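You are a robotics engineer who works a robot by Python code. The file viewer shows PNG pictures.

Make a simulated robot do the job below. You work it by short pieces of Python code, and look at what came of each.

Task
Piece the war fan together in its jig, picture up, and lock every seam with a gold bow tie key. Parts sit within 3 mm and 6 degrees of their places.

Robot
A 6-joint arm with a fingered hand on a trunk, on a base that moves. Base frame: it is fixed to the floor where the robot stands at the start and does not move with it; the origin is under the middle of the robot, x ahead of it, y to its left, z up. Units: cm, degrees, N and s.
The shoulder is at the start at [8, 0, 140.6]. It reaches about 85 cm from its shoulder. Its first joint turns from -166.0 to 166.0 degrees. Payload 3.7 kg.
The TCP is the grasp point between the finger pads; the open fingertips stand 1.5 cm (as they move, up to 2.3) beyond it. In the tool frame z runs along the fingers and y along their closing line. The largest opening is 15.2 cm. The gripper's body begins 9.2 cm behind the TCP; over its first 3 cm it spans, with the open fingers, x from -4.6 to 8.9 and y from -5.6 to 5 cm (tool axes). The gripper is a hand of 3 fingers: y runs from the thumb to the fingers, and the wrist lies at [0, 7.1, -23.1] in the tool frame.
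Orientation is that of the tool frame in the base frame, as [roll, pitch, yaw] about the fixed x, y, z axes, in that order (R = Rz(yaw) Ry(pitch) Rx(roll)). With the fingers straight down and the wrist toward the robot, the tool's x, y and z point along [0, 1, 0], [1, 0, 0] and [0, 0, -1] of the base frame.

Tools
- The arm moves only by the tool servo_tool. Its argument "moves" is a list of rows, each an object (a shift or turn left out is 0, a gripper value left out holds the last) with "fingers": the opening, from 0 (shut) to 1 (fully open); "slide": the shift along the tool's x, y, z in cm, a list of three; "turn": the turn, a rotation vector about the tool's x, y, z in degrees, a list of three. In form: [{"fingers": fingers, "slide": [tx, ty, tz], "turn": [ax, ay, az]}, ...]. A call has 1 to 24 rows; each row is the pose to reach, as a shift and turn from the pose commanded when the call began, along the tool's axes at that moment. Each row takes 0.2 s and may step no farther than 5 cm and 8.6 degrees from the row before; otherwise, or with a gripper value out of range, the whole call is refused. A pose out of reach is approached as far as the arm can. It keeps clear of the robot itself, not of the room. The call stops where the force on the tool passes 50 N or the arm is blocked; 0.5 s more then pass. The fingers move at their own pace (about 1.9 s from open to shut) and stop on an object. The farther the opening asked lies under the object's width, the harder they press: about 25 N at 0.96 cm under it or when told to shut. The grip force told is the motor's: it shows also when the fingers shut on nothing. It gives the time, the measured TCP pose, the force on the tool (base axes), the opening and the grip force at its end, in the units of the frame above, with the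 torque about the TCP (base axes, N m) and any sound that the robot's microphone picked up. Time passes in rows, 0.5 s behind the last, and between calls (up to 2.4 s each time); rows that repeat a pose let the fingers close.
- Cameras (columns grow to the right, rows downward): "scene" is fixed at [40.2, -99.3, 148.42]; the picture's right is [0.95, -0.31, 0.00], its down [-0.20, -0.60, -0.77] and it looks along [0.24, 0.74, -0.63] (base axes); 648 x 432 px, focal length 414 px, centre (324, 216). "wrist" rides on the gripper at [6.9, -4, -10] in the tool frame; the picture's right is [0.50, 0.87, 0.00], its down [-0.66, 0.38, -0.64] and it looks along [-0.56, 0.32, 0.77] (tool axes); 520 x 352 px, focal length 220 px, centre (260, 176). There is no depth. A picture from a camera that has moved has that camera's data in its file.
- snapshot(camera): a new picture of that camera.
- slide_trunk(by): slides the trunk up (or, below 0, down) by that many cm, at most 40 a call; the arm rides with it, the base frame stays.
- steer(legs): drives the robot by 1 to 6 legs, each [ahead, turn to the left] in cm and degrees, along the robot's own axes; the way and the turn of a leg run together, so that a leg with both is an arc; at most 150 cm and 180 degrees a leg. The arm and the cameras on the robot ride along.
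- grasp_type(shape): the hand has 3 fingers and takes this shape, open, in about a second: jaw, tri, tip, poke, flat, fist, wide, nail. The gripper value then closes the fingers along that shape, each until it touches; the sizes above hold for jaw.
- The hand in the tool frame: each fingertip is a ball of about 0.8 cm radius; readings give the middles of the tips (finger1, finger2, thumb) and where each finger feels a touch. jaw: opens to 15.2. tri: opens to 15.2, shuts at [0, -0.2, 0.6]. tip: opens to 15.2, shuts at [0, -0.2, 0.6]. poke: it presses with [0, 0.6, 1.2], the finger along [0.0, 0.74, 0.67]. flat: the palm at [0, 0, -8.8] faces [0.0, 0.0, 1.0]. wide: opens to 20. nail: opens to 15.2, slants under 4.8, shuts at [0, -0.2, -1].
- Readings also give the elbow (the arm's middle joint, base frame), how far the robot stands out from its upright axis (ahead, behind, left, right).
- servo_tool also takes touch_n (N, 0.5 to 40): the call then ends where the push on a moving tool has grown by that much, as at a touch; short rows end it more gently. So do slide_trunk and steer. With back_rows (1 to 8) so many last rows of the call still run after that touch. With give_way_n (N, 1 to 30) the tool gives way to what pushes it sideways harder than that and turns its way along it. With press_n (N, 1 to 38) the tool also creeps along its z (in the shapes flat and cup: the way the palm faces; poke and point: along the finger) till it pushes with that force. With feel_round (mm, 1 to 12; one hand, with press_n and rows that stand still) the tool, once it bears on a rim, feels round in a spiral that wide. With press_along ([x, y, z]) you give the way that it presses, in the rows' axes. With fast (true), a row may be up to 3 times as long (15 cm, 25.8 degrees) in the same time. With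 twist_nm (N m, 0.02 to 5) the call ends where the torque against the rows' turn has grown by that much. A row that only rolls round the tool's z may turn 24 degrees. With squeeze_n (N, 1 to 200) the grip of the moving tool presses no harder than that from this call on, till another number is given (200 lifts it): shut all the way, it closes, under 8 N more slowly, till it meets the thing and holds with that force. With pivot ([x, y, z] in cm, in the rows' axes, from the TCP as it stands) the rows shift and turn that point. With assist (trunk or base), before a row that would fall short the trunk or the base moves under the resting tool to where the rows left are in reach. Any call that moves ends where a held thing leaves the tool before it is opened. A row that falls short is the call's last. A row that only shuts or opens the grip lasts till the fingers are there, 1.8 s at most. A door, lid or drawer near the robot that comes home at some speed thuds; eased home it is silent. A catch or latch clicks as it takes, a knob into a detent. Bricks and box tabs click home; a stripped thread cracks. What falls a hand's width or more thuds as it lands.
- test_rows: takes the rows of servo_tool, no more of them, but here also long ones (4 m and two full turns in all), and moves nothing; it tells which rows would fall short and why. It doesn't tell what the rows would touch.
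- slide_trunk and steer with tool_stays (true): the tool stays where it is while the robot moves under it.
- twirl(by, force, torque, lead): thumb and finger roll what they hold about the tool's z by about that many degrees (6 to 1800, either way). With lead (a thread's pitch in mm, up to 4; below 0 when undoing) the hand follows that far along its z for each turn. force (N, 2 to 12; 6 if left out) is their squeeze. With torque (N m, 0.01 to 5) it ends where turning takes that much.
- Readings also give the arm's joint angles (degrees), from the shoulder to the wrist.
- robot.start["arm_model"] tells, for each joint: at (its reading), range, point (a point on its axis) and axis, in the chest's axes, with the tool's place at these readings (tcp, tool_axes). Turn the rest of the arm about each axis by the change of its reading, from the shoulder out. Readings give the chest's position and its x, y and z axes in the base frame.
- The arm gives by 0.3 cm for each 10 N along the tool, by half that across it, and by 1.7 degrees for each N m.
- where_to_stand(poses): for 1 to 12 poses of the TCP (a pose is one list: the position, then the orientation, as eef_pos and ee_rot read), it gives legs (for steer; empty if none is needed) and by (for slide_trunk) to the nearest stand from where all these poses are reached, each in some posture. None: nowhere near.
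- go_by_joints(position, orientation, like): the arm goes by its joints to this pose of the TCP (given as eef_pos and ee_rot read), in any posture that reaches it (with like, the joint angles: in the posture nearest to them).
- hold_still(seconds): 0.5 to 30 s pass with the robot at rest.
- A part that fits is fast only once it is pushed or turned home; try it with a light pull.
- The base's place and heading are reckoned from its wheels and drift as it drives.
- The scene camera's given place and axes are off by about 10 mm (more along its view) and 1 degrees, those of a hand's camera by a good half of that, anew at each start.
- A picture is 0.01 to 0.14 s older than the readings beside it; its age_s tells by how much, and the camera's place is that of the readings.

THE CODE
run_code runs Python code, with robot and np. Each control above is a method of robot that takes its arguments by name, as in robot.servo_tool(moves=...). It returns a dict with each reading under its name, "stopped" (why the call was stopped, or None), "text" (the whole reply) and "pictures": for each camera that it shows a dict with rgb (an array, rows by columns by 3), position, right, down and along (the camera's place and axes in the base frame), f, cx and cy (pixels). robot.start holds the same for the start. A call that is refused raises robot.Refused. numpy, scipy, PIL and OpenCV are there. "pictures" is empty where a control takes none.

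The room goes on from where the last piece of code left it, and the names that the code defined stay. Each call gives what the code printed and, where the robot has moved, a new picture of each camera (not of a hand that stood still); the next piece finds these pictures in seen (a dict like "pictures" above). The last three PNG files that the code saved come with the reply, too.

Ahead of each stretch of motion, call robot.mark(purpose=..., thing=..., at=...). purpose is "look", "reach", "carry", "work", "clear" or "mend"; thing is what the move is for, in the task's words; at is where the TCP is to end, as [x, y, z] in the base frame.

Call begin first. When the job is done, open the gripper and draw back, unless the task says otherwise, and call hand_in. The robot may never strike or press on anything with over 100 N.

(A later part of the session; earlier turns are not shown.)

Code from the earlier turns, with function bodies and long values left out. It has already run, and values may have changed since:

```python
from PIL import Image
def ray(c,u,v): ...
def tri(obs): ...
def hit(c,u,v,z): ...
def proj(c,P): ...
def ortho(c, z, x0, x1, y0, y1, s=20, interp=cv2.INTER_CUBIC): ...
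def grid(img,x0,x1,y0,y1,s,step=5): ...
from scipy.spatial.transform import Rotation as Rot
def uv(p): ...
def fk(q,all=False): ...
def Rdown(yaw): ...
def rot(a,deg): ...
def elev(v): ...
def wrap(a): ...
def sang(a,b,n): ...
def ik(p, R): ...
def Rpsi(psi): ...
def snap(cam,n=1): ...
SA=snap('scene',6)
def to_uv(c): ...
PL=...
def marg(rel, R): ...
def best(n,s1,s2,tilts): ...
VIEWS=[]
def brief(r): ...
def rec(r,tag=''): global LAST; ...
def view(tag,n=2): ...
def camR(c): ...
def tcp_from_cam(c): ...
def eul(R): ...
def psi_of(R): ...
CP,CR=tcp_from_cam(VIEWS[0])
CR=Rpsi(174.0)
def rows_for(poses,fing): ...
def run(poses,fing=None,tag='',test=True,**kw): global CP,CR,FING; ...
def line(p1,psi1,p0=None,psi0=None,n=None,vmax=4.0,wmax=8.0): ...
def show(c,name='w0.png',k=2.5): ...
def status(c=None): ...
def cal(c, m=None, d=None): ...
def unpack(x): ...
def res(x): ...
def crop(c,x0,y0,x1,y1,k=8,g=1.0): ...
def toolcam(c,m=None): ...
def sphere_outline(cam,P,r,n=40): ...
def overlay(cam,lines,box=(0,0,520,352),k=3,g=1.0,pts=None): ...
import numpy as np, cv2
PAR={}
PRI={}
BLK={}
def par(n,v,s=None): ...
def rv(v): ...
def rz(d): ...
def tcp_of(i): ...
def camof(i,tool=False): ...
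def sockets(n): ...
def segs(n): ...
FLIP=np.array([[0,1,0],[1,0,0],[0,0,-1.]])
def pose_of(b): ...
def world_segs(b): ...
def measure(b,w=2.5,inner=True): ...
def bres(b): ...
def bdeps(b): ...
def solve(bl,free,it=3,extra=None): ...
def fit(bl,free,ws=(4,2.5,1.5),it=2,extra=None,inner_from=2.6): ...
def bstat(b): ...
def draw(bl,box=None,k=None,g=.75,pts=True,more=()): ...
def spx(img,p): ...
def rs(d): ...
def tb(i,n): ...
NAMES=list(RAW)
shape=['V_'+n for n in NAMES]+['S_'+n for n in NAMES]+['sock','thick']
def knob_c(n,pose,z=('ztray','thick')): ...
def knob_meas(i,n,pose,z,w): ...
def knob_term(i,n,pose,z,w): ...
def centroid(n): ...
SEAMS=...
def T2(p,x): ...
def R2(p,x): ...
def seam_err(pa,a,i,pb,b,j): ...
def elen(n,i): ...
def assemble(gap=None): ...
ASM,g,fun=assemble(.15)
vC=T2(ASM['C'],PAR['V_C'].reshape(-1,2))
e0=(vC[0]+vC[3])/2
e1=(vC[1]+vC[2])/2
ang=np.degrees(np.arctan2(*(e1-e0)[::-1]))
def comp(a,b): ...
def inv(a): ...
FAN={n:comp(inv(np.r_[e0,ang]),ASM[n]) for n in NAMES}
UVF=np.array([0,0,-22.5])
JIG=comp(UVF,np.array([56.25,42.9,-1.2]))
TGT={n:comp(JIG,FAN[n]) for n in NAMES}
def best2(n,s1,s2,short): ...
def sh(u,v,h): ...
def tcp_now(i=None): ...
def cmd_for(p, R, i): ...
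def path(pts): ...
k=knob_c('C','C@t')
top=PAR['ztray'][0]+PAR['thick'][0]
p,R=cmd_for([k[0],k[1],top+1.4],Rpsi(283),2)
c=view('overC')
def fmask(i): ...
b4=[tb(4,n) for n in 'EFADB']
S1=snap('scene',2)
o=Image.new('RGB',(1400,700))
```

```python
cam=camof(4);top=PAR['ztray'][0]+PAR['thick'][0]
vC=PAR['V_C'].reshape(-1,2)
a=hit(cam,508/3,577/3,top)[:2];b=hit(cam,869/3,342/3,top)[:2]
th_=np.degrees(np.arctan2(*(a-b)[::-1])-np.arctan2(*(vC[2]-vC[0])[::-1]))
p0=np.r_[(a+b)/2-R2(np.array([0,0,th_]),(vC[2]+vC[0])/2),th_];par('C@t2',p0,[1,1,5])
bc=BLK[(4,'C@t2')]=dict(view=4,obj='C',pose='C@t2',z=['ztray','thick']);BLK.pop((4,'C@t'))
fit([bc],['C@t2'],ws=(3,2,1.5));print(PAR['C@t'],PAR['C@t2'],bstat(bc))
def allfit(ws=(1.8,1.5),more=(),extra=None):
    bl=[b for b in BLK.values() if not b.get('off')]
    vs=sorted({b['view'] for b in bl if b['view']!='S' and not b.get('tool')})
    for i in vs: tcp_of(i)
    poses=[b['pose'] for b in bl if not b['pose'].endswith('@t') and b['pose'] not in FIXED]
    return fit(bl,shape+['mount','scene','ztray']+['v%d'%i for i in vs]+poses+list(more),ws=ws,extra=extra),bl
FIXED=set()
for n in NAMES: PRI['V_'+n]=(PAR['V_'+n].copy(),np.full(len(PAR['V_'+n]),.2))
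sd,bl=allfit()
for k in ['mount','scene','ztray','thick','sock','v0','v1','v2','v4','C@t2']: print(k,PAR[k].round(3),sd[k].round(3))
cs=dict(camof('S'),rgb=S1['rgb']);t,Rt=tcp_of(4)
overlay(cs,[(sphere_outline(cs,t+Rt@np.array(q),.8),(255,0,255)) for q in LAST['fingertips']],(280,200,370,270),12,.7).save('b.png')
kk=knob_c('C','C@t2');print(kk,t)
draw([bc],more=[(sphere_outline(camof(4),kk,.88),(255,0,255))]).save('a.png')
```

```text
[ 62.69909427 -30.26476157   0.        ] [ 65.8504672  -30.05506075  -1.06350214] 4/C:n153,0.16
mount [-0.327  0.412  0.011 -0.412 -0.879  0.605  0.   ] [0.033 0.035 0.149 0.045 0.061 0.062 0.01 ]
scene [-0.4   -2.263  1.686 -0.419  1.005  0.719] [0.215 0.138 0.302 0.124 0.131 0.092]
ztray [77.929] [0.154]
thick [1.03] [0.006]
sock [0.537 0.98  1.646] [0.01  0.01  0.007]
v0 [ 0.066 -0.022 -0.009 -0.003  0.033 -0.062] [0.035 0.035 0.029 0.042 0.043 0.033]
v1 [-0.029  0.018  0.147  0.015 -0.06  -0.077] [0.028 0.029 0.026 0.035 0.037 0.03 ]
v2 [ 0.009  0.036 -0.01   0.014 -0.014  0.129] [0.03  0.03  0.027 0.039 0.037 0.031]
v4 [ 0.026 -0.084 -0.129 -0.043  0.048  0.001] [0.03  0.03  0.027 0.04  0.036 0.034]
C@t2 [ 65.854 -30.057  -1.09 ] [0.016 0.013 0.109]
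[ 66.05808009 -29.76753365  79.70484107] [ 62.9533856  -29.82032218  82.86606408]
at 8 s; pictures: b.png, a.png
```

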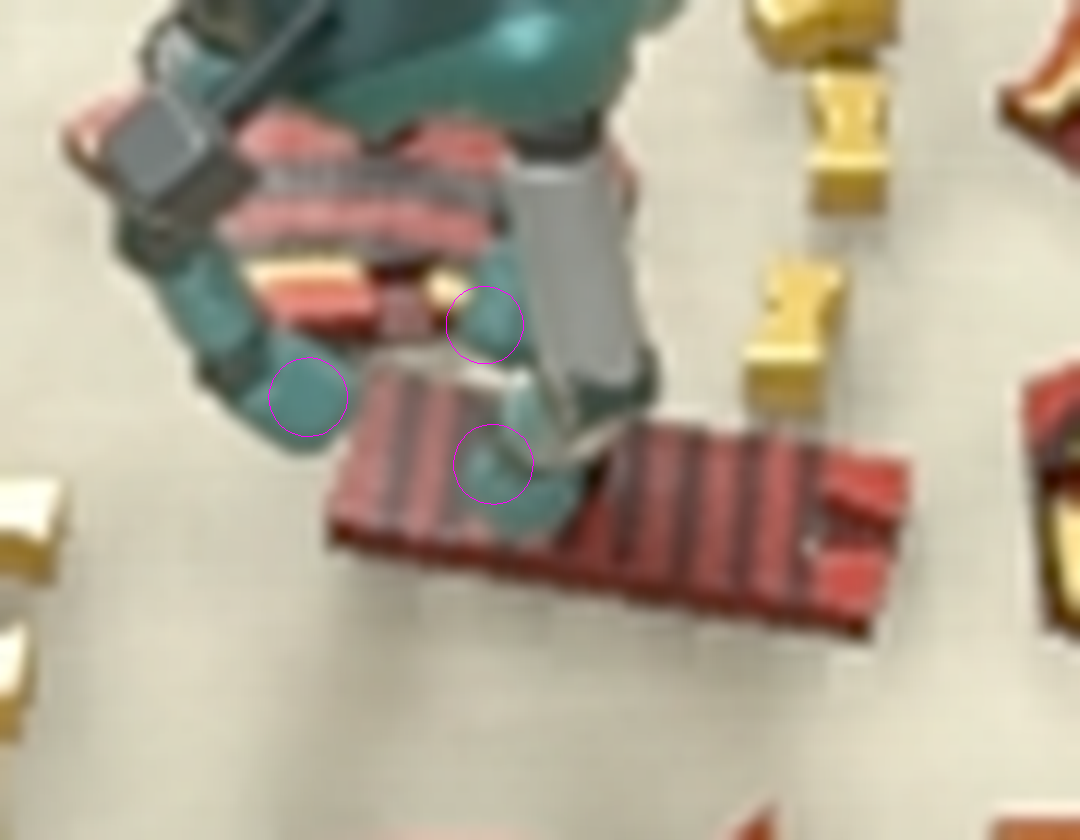

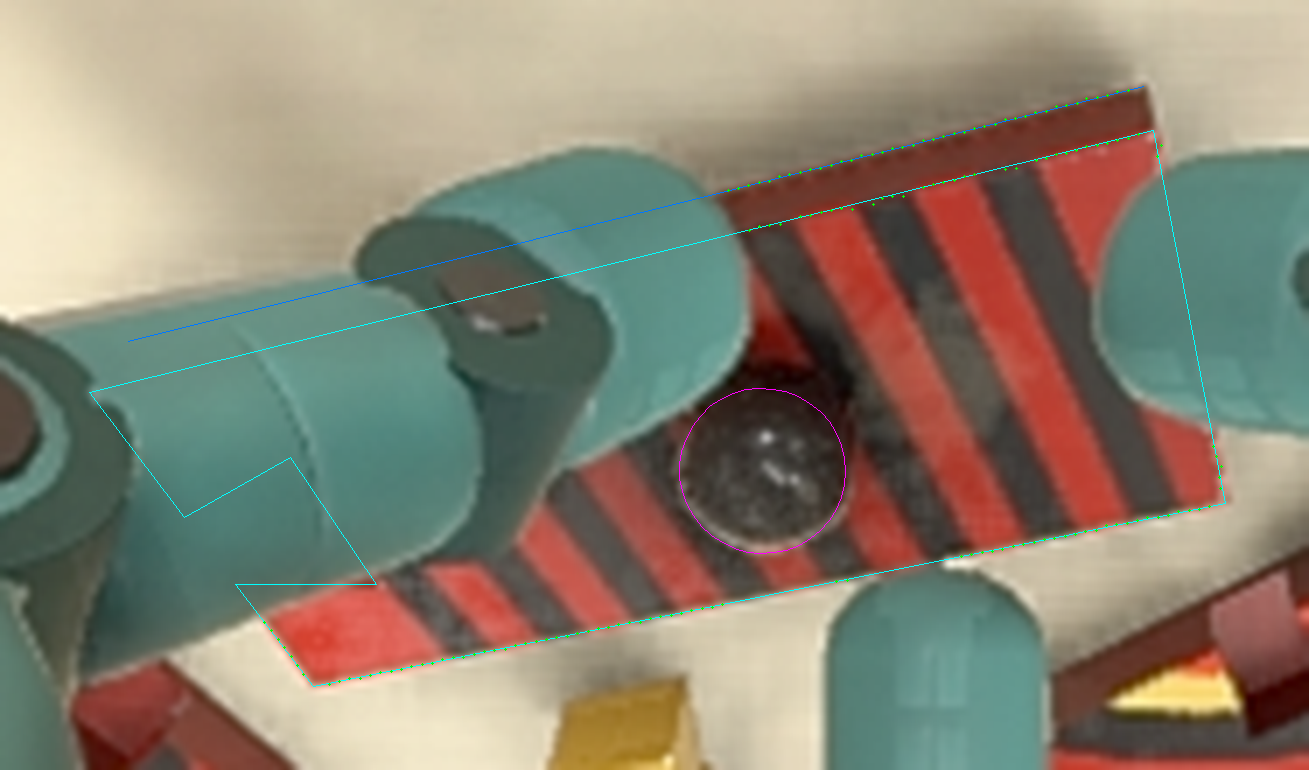

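```python
top=PAR['ztray'][0]+PAR['thick'][0]
p,R=cmd_for([kk[0],kk[1],top+1.4],Rpsi(283),4)
robot.mark(purpose='mend',thing='handle piece of the war fan, which lay 3 cm off',at=[kk[0],kk[1],top+1.5])
ps=path([(p+[0,0,2.4],R,3),(p+[0,0,.9],R,2),(p+[0,0,-.4],R,7)])
r=run(ps,tag='touchC',touch_n=2.5);c=view('touchC');status(c);print(r['text']);show(c,'w0.png')
```

```text
STOPPED stopped in row 9: the force on the tool changed by as much as was asked; the commanded pose now lies on the row's line, as far along as the tool got
t 11.5 pos [65.83, -29.9, 81.11] rot [180.0, 0.0, -166.8] F [0.5, 0.1, 0.1] T [0.02, 0.0, -0.02] w 3.21 gf 0.0 stop stopped in row 9: the force on the tool changed by as much as was asked; the commanded pose now lies on the row's line, as far along as the tool got
  tips [[1.96, 1.22, 0.58], [-1.9, 1.24, 0.53], [0.08, -2.42, 0.6]] q [29.9, 10.0, 0.0, 80.2, -28.7, -61.1, -131.6] chest [27.53, -1.41, 140.61]
  view 5 camTCP [ 66.05 -29.86  81.08] [-1.7995e+02 -5.0000e-02 -1.6670e+02] cmd [ 62.98 -29.92  83.03] [ 1.7989e+02  1.1000e-01 -1.6696e+02]
time: 11.5
eef_pos: [65.83, -29.9, 81.11]
ee_rot: [180.0, 0.0, -166.8]
wrist_force: [0.5, 0.1, 0.1]
torque: [0.02, 0.0, -0.02]
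gripper_width: 3.21
grip_force: 0.0
shape: tip
fingertips: [[1.96, 1.22, 0.58], [-1.9, 1.24, 0.53], [0.08, -2.42, 0.6]]
joint angles: [29.9, 10.0, 0.0, 80.2, -28.7, -61.1, -131.6]
elbow: [42.92, -7.85, 107.76]
joints allow a turn about the tool's z of: [320.0, -30.0]
trunk travel left (down, up): [-76.7, 7.3]
robot x, y, heading: [27.45, -1.37, -6.0]
stands out: [46.5, 26.8, 30.4, 33.0]
chest position: [27.53, -1.41, 140.61]
chest axes: [[0.9945, -0.1045, -0.0001], [0.1045, 0.9945, 0.0002], [0.0001, -0.0002, 1.0]]
stopped in row 9: the force on the tool changed by as much as was asked; the commanded pose now lies on the row's line, as far along as the tool got
at 11 s; pictures: scene, wrist, w0.png
```

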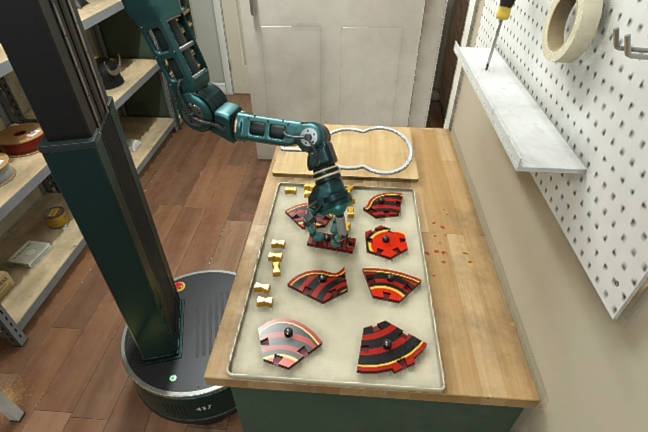

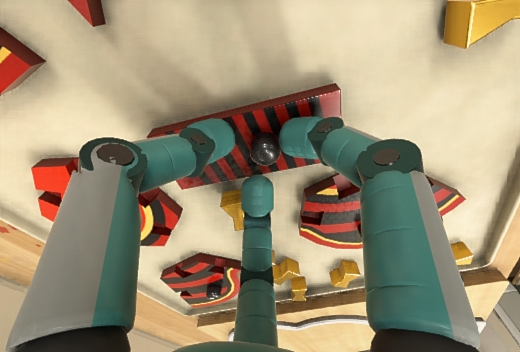

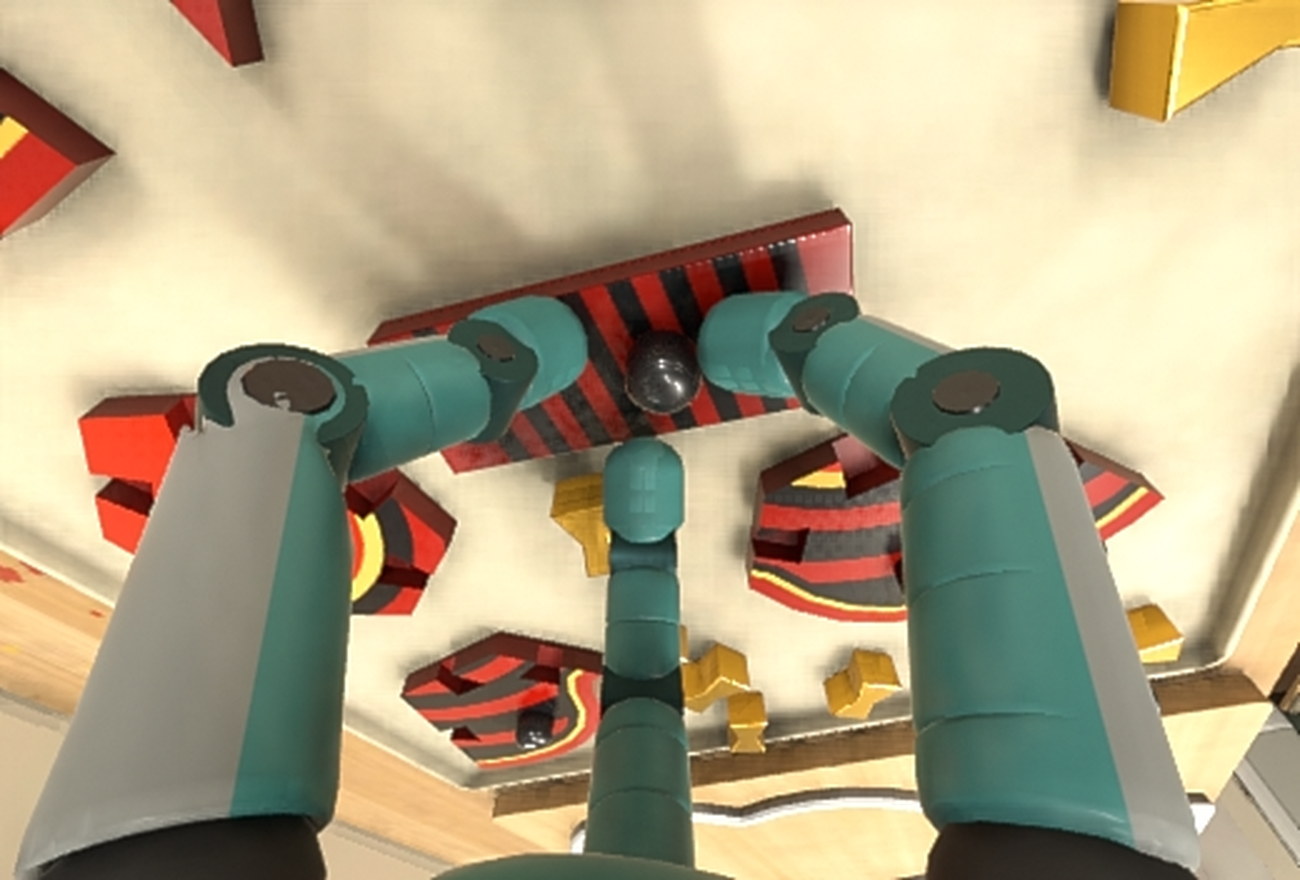

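```python
b5=[tb(5,n) for n in 'EFADB'];sd=fit(b5,['v5'],ws=(4,3,2,1.5));print(PAR['v5'].round(3),[bstat(b) for b in b5])
par('C@t3',PAR['C@t2'],[1,1,5]);bc=BLK[(5,'C@t3')]=dict(view=5,obj='C',pose='C@t3',z=['ztray','thick'])
fit([bc],['C@t3'],ws=(9,6,3,2,1.5));print(PAR['C@t2'],PAR['C@t3'],bstat(bc))
t,Rt=tcp_of(5);kk=knob_c('C','C@t3');print(t,kk,Rt.T@(kk-t))
cam=camof(5)
draw([bc],more=[(sphere_outline(cam,kk,.88),(255,0,255))]+[(sphere_outline(cam,t+Rt@np.array(q),.8),(255,255,0)) for q in LAST['fingertips']],box=(140,70,360,230),k=6).save('a.png')
S1=snap('scene',2);cs=dict(camof('S'),rgb=S1['rgb'])
A_,B_,ty,_,_=world_segs(bc)
overlay(cs,[(sphere_outline(cs,t+Rt@np.array(q),.8),(255,0,255)) for q in LAST['fingertips']]+[(np.array([a,b]),(0,255,255)) for a,b in zip(A_,B_)],(280,200,370,270),12,.7).save('b.png')
```

```text
[ 0.163 -0.134 -0.194 -0.013 -0.046 -0.089] ['5/E:n48,0.18', '5/F:n102,0.19', '5/A:n191,0.32', '5/D:n169,0.27', '5/B:n164,0.25']
[ 65.85429005 -30.05729213  -1.09044032] [ 65.80050418 -30.01888058  -1.18949694] 5/C:n300,0.21
[ 66.20851823 -29.99904303  80.88573434] [ 66.00479486 -29.72947486  79.70484107] [0.13654642 0.31058757 1.18049547]
at 11 s; pictures: a.png, b.png
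```

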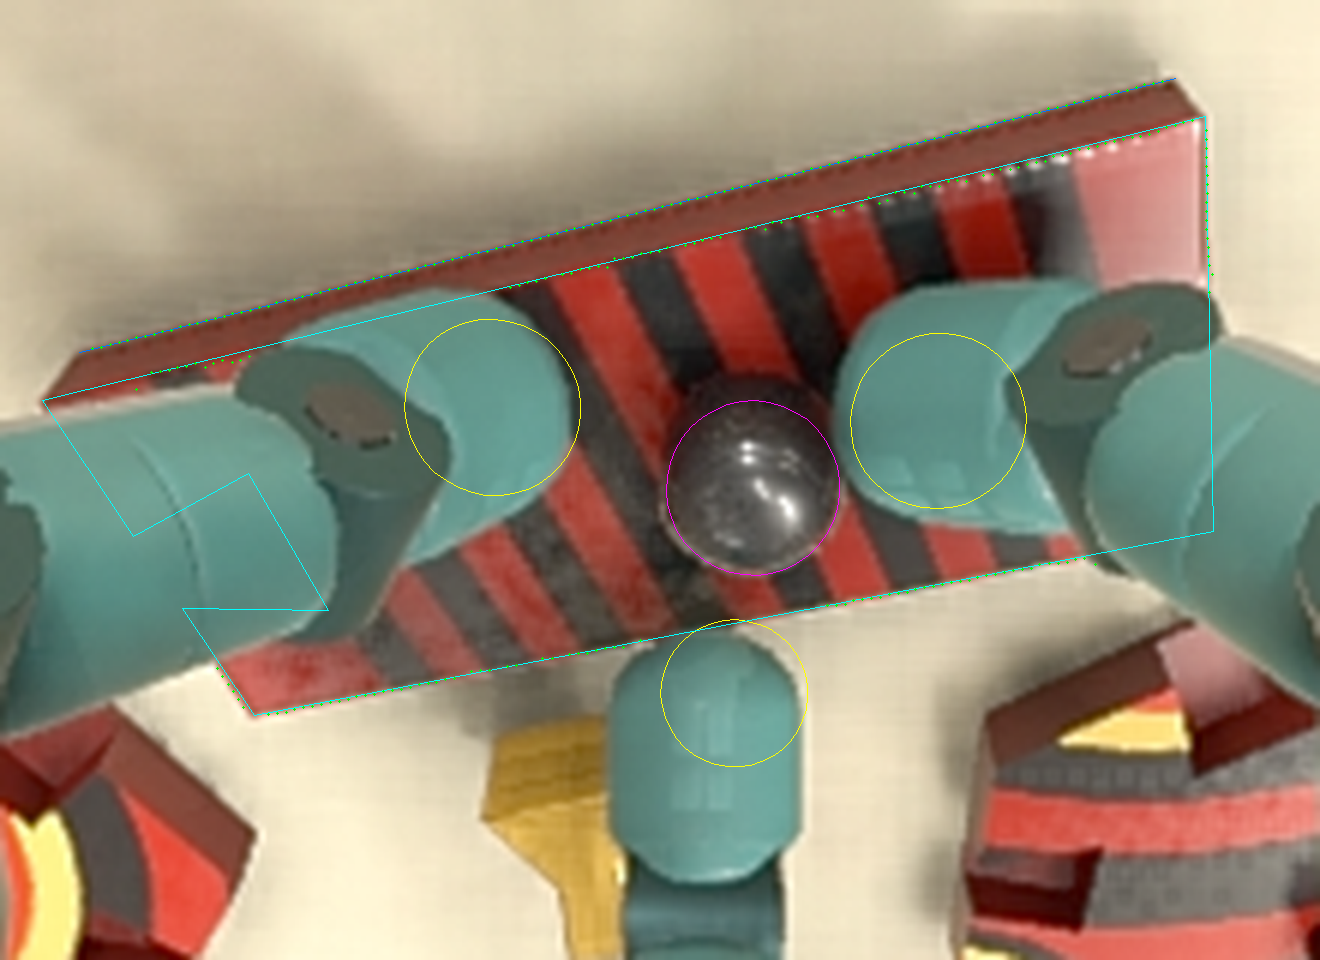

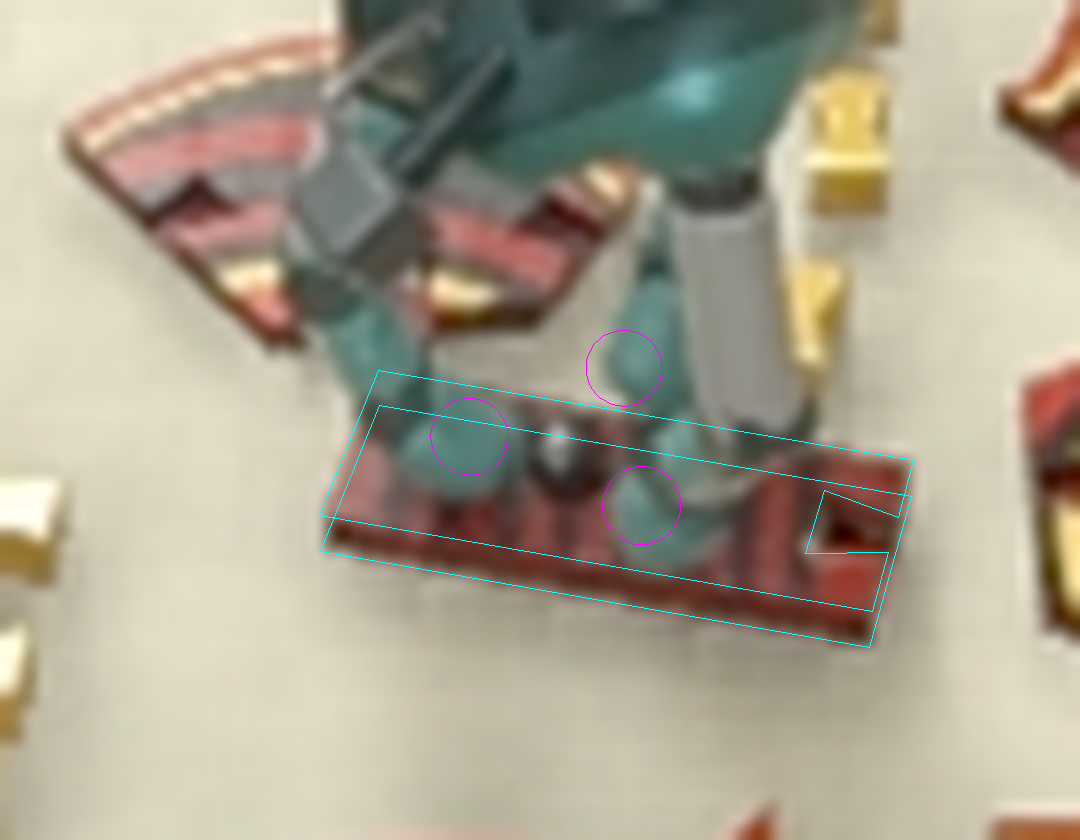

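```python
BLK[(5,'C@t2')]=BLK.pop((5,'C@t3'));BLK[(5,'C@t2')]['pose']='C@t2'
VSIG=[.1,.1,.1,.1,.1,.1]
for i in (0,1,2,4,5): PRI['v%d'%i]=(np.zeros(6),np.array(VSIG))
for fs in (.01,1.0):
    PRI['mount'][1][6]=fs
    sd,bl=allfit()
    for k in ['mount','ztray','thick','sock','v0','v1','v2','v4','v5','C@t2']: print(k,PAR[k].round(3),sd[k].round(3))
    print(np.mean(np.concatenate([np.minimum(abs(bres(b)),.6) for b in bl if len(b['I'])])))
    t,Rt=tcp_of(5);kk=knob_c('C','C@t2');print(t,kk,Rt.T@(kk-t))
for i in (0,1,2,4,5): print(i,np.round(VIEWS[i]['T'][0],2),VIEWS[i]['read']['eef_pos'],np.round(tcp_of(i)[0],2),VIEWS[i]['read'].get('cmd',[0])[0])
```

```text
mount [-0.343  0.366  0.011 -0.439 -0.881  0.587 -0.   ] [0.051 0.053 0.149 0.06  0.073 0.074 0.01 ]
ztray [77.966] [0.158]
thick [1.04] [0.005]
sock [0.534 0.977 1.646] [0.009 0.01  0.007]
v0 [ 0.121 -0.004  0.042 -0.004  0.06  -0.076] [0.056 0.057 0.047 0.069 0.072 0.052]
v1 [-0.026  0.066  0.188  0.001 -0.067 -0.078] [0.048 0.049 0.046 0.055 0.057 0.049]
v2 [-0.022  0.059  0.027  0.028  0.013  0.173] [0.048 0.048 0.046 0.06  0.057 0.049]
v4 [-0.    -0.053 -0.092 -0.051  0.085  0.015] [0.048 0.047 0.046 0.058 0.053 0.05 ]
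v5 [ 0.144 -0.11  -0.169  0.021 -0.048 -0.065] [0.047 0.047 0.046 0.056 0.053 0.049]
C@t2 [ 65.827 -30.038  -1.205] [0.01  0.01  0.066]
0.16448885123182708
[ 66.18949415 -29.97515006  80.91077443] [ 66.03140586 -29.74830327  79.75124071] [0.10198409 0.25792834 1.15932828]
mount [-0.344  0.367  0.011 -0.437 -0.88   0.586 -0.009] [0.053 0.053 0.149 0.06  0.073 0.074 0.122]
ztray [77.965] [0.159]
thick [1.041] [0.005]
sock [0.534 0.976 1.646] [0.009 0.01  0.007]
v0 [ 0.121 -0.003  0.042 -0.005  0.059 -0.075] [0.056 0.057 0.047 0.069 0.072 0.053]
v1 [-0.026  0.066  0.188  0.001 -0.068 -0.076] [0.048 0.049 0.046 0.055 0.057 0.049]
v2 [-0.022  0.06   0.027  0.026  0.012  0.174] [0.048 0.048 0.046 0.06  0.057 0.049]
v4 [ 0.001 -0.054 -0.093 -0.048  0.085  0.016] [0.048 0.047 0.046 0.058 0.053 0.05 ]
v5 [ 0.143 -0.11  -0.168  0.018 -0.047 -0.068] [0.047 0.047 0.046 0.056 0.053 0.049]
C@t2 [ 65.825 -30.036  -1.207] [0.01  0.01  0.066]
0.1648800636103289
[ 66.18865729 -29.97499404  80.91170506] [ 66.02959938 -29.74695367  79.75169609] [0.10262397 0.25936893 1.15979253]
0 [ 58.24 -44.93  92.28] [58.09, -44.88, 92.3] [ 58.36 -44.93  92.32] 0
1 [ 59.26 -36.89  91.48] [59.26, -36.83, 91.71] [ 59.24 -36.82  91.67] [ 59.5 -37.   91.5]
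2 [ 60.78 -29.24  88.44] [60.59, -29.24, 88.39] [ 60.75 -29.18  88.47] [ 60.9 -29.2  88.5]
4 [ 62.93 -29.74  83.  ] [62.76, -29.77, 83.11] [ 62.93 -29.79  82.9 ] [ 62.98183509 -29.91944171  83.03144756]
5 [ 66.05 -29.86  81.08] [65.83, -29.9, 81.11] [ 66.19 -29.97  80.91] [ 62.98183509 -29.91944171  83.03144756]
at 11 s; pictures: none, as the robot has not moved
```

```python
CP=np.array([p[0],p[1],81.05]);CR=R
q=CP+CR@np.array([.15,.34,-.1])
robot.mark(purpose='reach',thing='handle piece of the war fan',at=list(q))
r=run([(q,CR),(q,CR),(q,CR)],fing=[None,0,0],tag='closeC',squeeze_n=12);c=view('closeC');status(c);print(r['text']);show(c,'w0.png')
```

```text
t 13.1 pos [65.66, -29.77, 81.18] rot [180.0, 0.0, -166.8] F [-0.2, 0.1, 0.8] T [0.0, 0.01, -0.01] w 1.6 gf 8.6 stop None
  tips [[1.4, 0.78, 0.57], [-1.01, 0.56, 0.47], [-0.01, -1.58, 0.61]] q [29.8, 9.3, 0.0, 81.3, -28.6, -61.5, -131.8] chest [27.52, -1.4, 140.61]
  view 6 camTCP [ 65.65 -29.59  81.16] [ 1.7995e+02 -2.0000e-02 -1.6674e+02] cmd [ 65.86 -29.57  81.15] [ 1.7990e+02  6.0000e-02 -1.6664e+02]
time: 13.1
eef_pos: [65.66, -29.77, 81.18]
ee_rot: [180.0, 0.0, -166.8]
wrist_force: [-0.2, 0.1, 0.8]
mean force: [0.24, -0.09, 0.63]
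torque: [0.0, 0.01, -0.01]
gripper_width: 1.6
grip_force: 8.6
shape: tip
fingertips: [[1.4, 0.78, 0.57], [-1.01, 0.56, 0.47], [-0.01, -1.58, 0.61]]
touch: [[0.93, 0.46, 0.63], [-0.46, 0.32, 0.62], [0.05, -1.0, 0.67]]
joint angles: [29.8, 9.3, 0.0, 81.3, -28.6, -61.5, -131.8]
elbow: [42.59, -7.15, 107.5]
joints allow a turn about the tool's z of: [320.0, -30.0]
trunk travel left (down, up): [-76.7, 7.3]
robot x, y, heading: [27.45, -1.37, -6.0]
stands out: [46.2, 26.8, 30.4, 32.8]
chest position: [27.52, -1.4, 140.61]
chest axes: [[0.9945, -0.1045, 0.0], [0.1045, 0.9945, 0.0001], [0.0, -0.0001, 1.0]]
at 13 s; pictures: scene, wrist, w0.png
```

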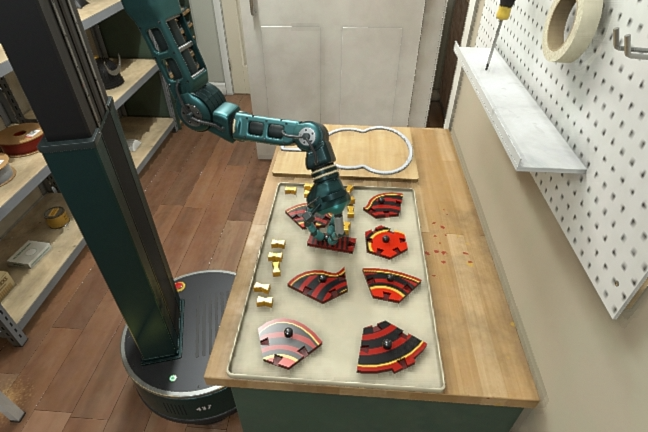

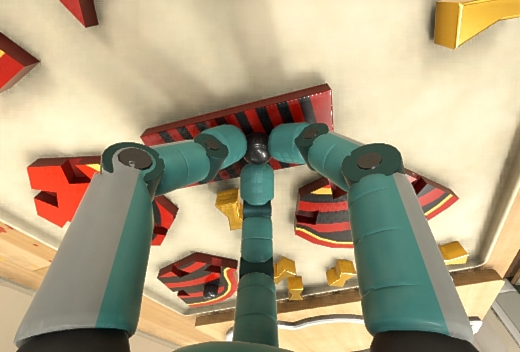

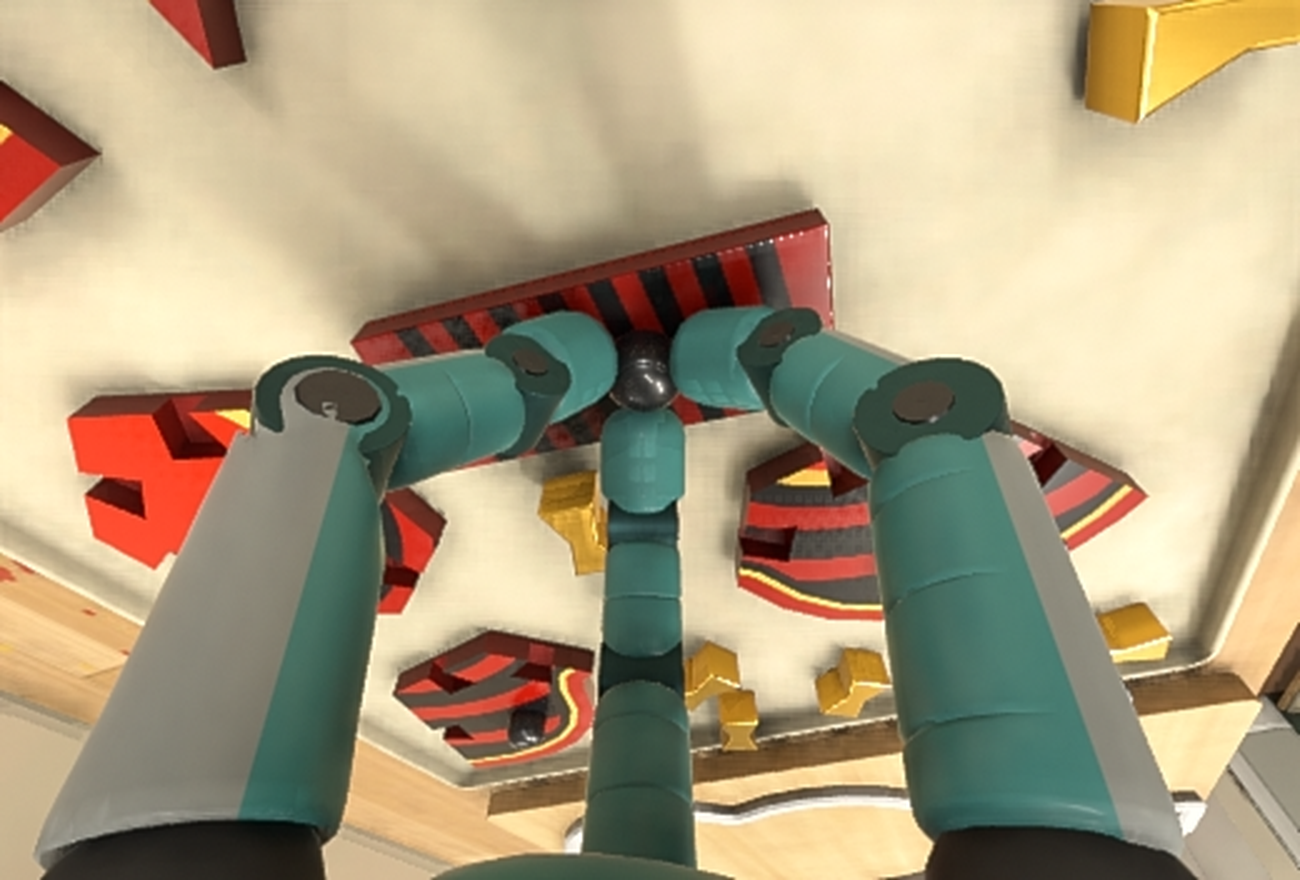

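```python
robot.mark(purpose='carry',thing='handle piece of the war fan',at=list(T2(TGT['C'],PAR['K_C']))+[82.3])
r=run(path([(CP+[0,0,.6],CR,1),(CP+[0,0,3.0],CR,2)]),tag='liftC');c=view('liftC');status(c);print(r.get('touch'));show(c,'w0.png')
def held_init(n,pose,i,z=('ztray','thick')):
    R,t=pose_of(dict(pose=pose,z=z));tt,Rt=tcp_of(i);Rr=Rt.T@R;tr=Rt.T@(t-tt);M=FLIP.T@Rr
    return np.array([tr[0],tr[1],np.degrees(np.arctan2(M[1,0],M[0,0])),tr[2],0,0])
def hb(i,n,init,name=None):
    name=name or '%s@h%d'%(n,i);par(name,init,[.5,.5,5,.5,5,5]);b=BLK[(i,name)]=dict(view=i,obj=n,pose=name,tool=True);return b
fit([tb(6,n) for n in 'EFADB'],['v6'],ws=(4,3,2,1.5));fit([tb(7,n) for n in 'EFADB'],['v7'],ws=(4,3,2,1.5));print(PAR['v6'].round(2),PAR['v7'].round(2))
b6=hb(6,'C',held_init('C','C@t2',6));print(PAR[b6['pose']].round(2));fit([b6],[b6['pose']],ws=(4,3,2,1.5));print(PAR[b6['pose']].round(2),bstat(b6))
b7=hb(7,'C',PAR[b6['pose']]);sd=fit([b7],[b7['pose']],ws=(6,4,3,2,1.5));print(PAR[b7['pose']].round(2),sd[b7['pose']].round(2),bstat(b7));draw([b7]).save('a.png')
```

```text
t 14.1 pos [65.74, -29.62, 84.33] rot [180.0, 0.0, -166.8] F [-0.8, 1.6, 0.1] T [-0.02, -0.01, 0.0] w 1.63 gf 8.3 stop None
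  tips [[1.39, 0.77, 0.51], [-1.01, 0.56, 0.47], [0.1, -1.67, 0.43]] q [29.8, 9.1, 0.0, 88.3, -27.1, -67.5, -135.3] chest [27.52, -1.39, 140.62]
  view 7 camTCP [ 65.76 -29.53  84.37] [-1.7991e+02  1.0000e-01 -1.6678e+02] cmd [ 65.86 -29.57  84.15] [ 1.7990e+02  6.0000e-02 -1.6664e+02]
[[1.02, 0.48, 0.73], [-0.52, 0.26, 0.72], [0.07, -0.95, 0.74]]
[ 0.23 -0.1  -0.16 -0.06 -0.01 -0.03] [ 0.19 -0.19 -0.15 -0.06  0.07 -0.01]
[   0.14   -0.32 -104.44    2.      0.      0.  ]
[   0.12   -0.37 -104.28    1.94   -0.      0.39] 6/C:n318,0.17
[ 1.0000e-01 -3.2000e-01 -1.0452e+02  2.0400e+00 -1.1400e+00 -5.8000e-01] [0.01 0.02 0.18 0.03 0.38 0.37] 7/C:n312,0.18
at 14 s; pictures: scene, wrist, w0.png, a.png
```

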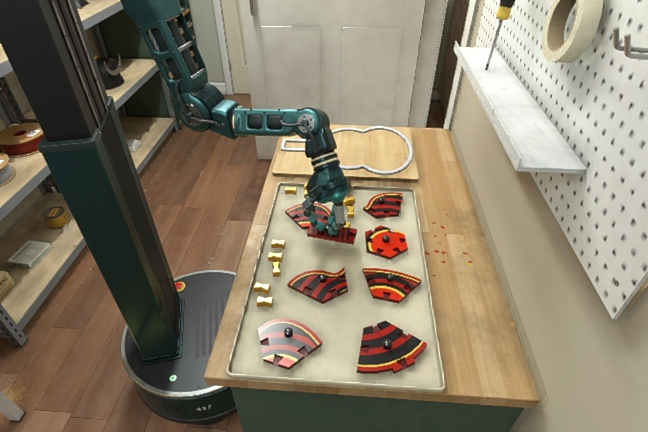

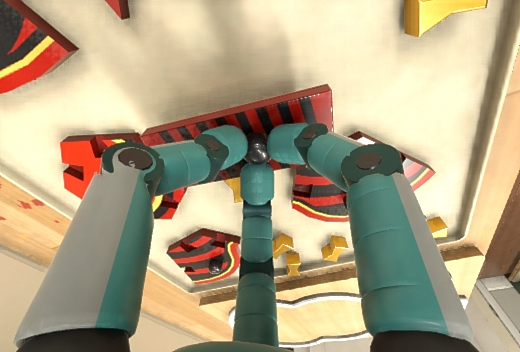

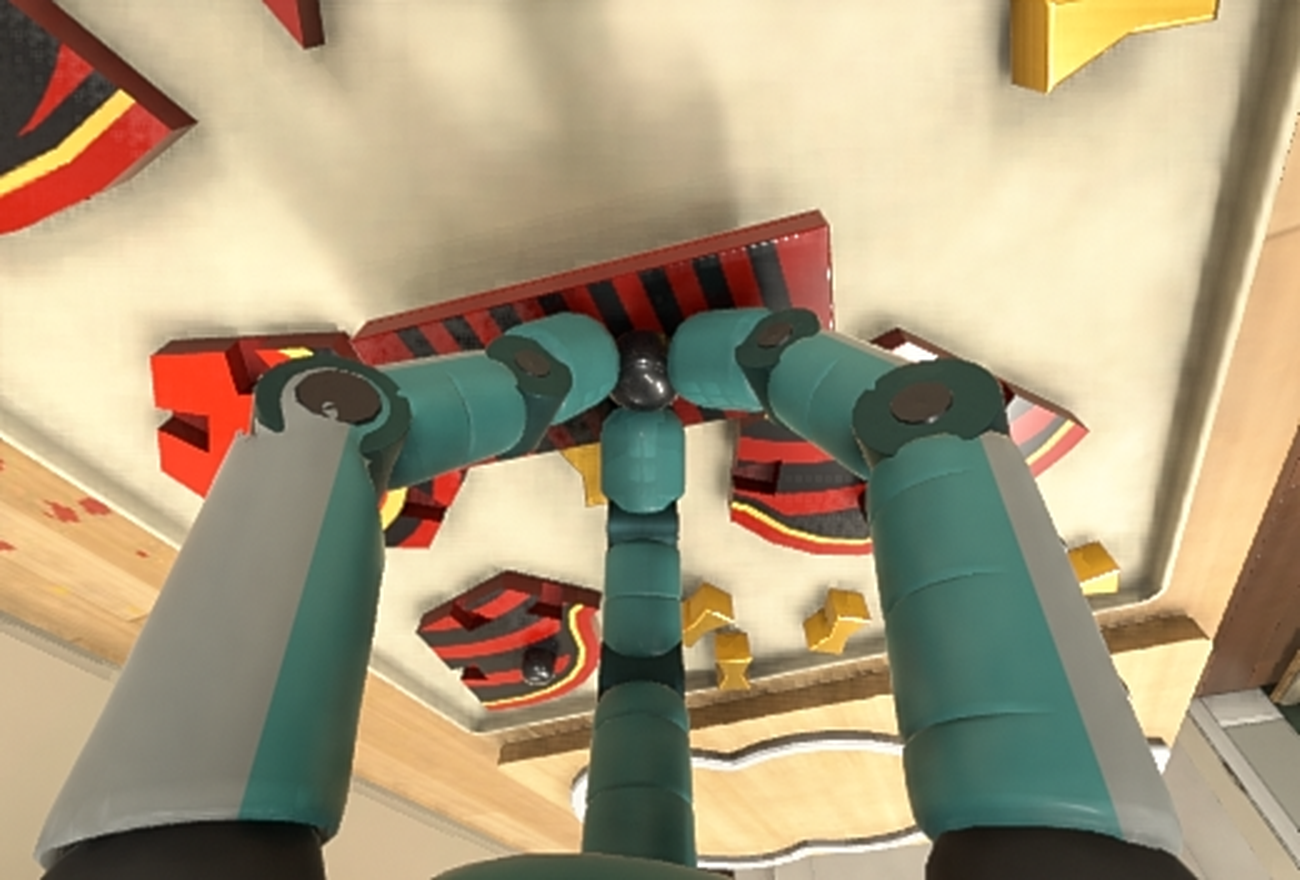

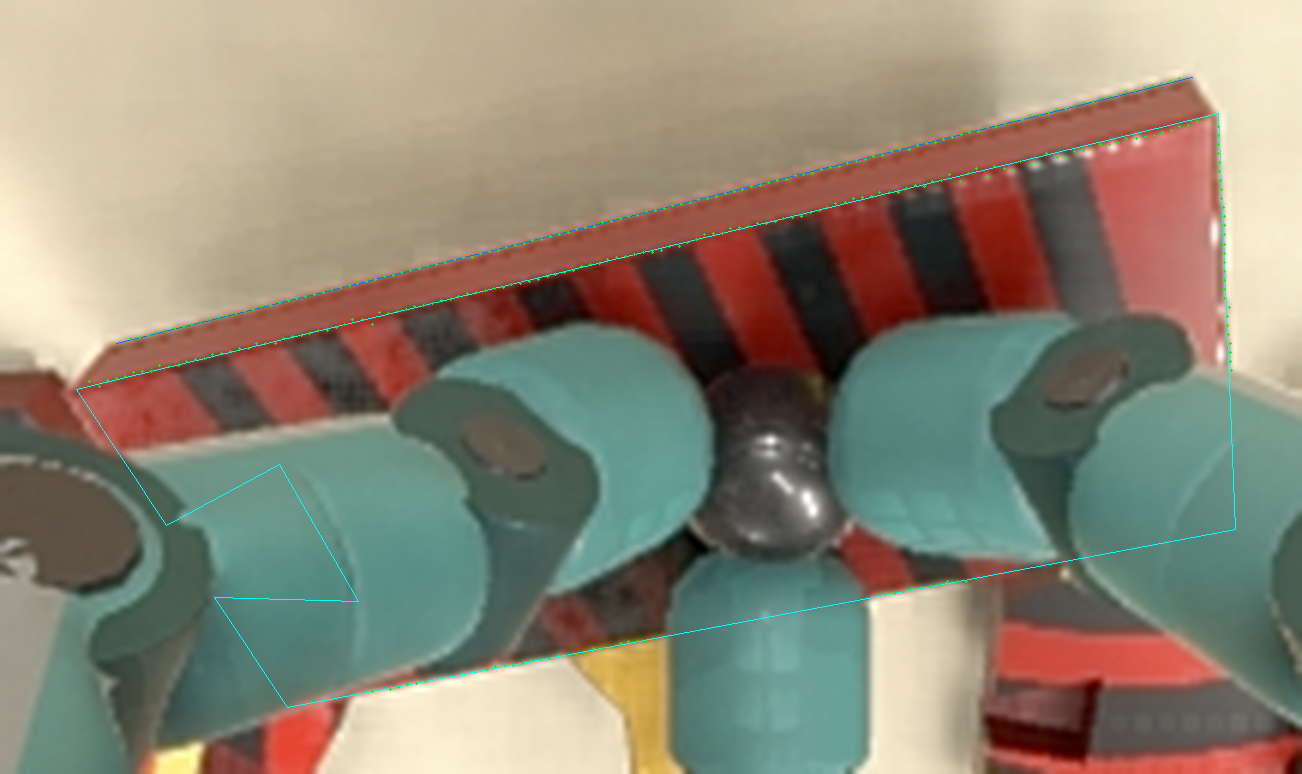

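```python
def goal_tcp(target,ztop,h):
    # TCP pose that puts a held part (held pose h) level at target (x,y,theta), its top at ztop
    Rh=rv([h[4],h[5],0])@FLIP@rz(h[2]);th=np.array([h[0],h[1],h[3]]);R=rz(target[2])@Rh.T
    return np.array([target[0],target[1],ztop])-R@th,R
def spline(pts,n,ease=True):
    # smooth path through (p,psi) waypoints, psi unwrapped
    from scipy.interpolate import PchipInterpolator
    X=np.array([np.r_[p,s] for p,s in pts],float);d=np.r_[0,np.cumsum(np.maximum(np.linalg.norm(np.diff(X[:,:3],axis=0),axis=1)/4.5,abs(np.diff(X[:,3]))/8))]
    s=np.arange(1,n+1)/n
    if ease: s=.6*s+.4*(1-np.cos(np.pi*s))/2
    Y=PchipInterpolator(d/d[-1],X)(s);return [(y[:3],Rpsi(y[3])) for y in Y]
hC=PAR[b7['pose']].copy();h0=hC.copy();h0[4:]=0
g,Rg=goal_tcp(TGT['C'],80.2,h0);print(g,psi_of(Rg));ps=psi_of(Rg)%360
run(spline([(CP,283.3),(CP+[.8,5,3.5],284.5),([70.8,5,89],291)],11),tag='carryC');c=view('carryC');status(c);show(c,'w0.png')
run(spline([(CP,291),([g[0],g[1],86.5],ps)],4),tag='hoverC');c=view('hoverC');status(c);show(c,'w1.png');print(LAST.get('touch'))
```

```text
[72.49981593 16.26537632 82.24207704] -66.92119566355719
t 16.8 pos [70.63, 5.03, 89.33] rot [-180.0, 0.1, -159.2] F [0.3, 0.5, 0.0] T [0.02, 0.02, 0.0] w 1.49 gf 8.4 stop None
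  tips [[1.39, 0.77, 0.51], [-1.01, 0.56, 0.47], [-0.04, -1.5, 0.55]] q [-29.0, 10.0, 0.0, 97.8, -41.7, -104.9, -100.0] chest [27.52, -1.15, 140.67]
  view 8 camTCP [70.77  5.04 89.23] [-1.7996e+02  1.7000e-01 -1.5923e+02] cmd [70.8  5.  89. ] [ 180.    0. -159.]
STOPPED stopped in row 4: the held thing left the tool; the commanded pose is now the measured one
t 18.5 pos [72.28, 16.47, 86.72] rot [179.9, 0.4, -156.8] F [-0.1, 1.3, 0.4] T [-0.03, 0.02, -0.04] w 0.07 gf 0.1 stop stopped in row 4: the held thing left the tool; the commanded pose is now the measured one
  tips [[0.84, 0.51, 0.62], [-0.68, 0.42, 0.71], [-0.05, -0.95, 0.69]] q [-42.5, 21.7, 0.0, 74.8, -39.9, -103.4, -83.6] chest [27.53, -1.16, 140.67]
  view 9 camTCP [72.5  16.73 86.59] [ 179.88    0.41 -157.03] cmd [70.8  5.  89. ] [ 180.    0. -159.]
None
at 18 s; pictures: scene, wrist, w0.png, w1.png
```

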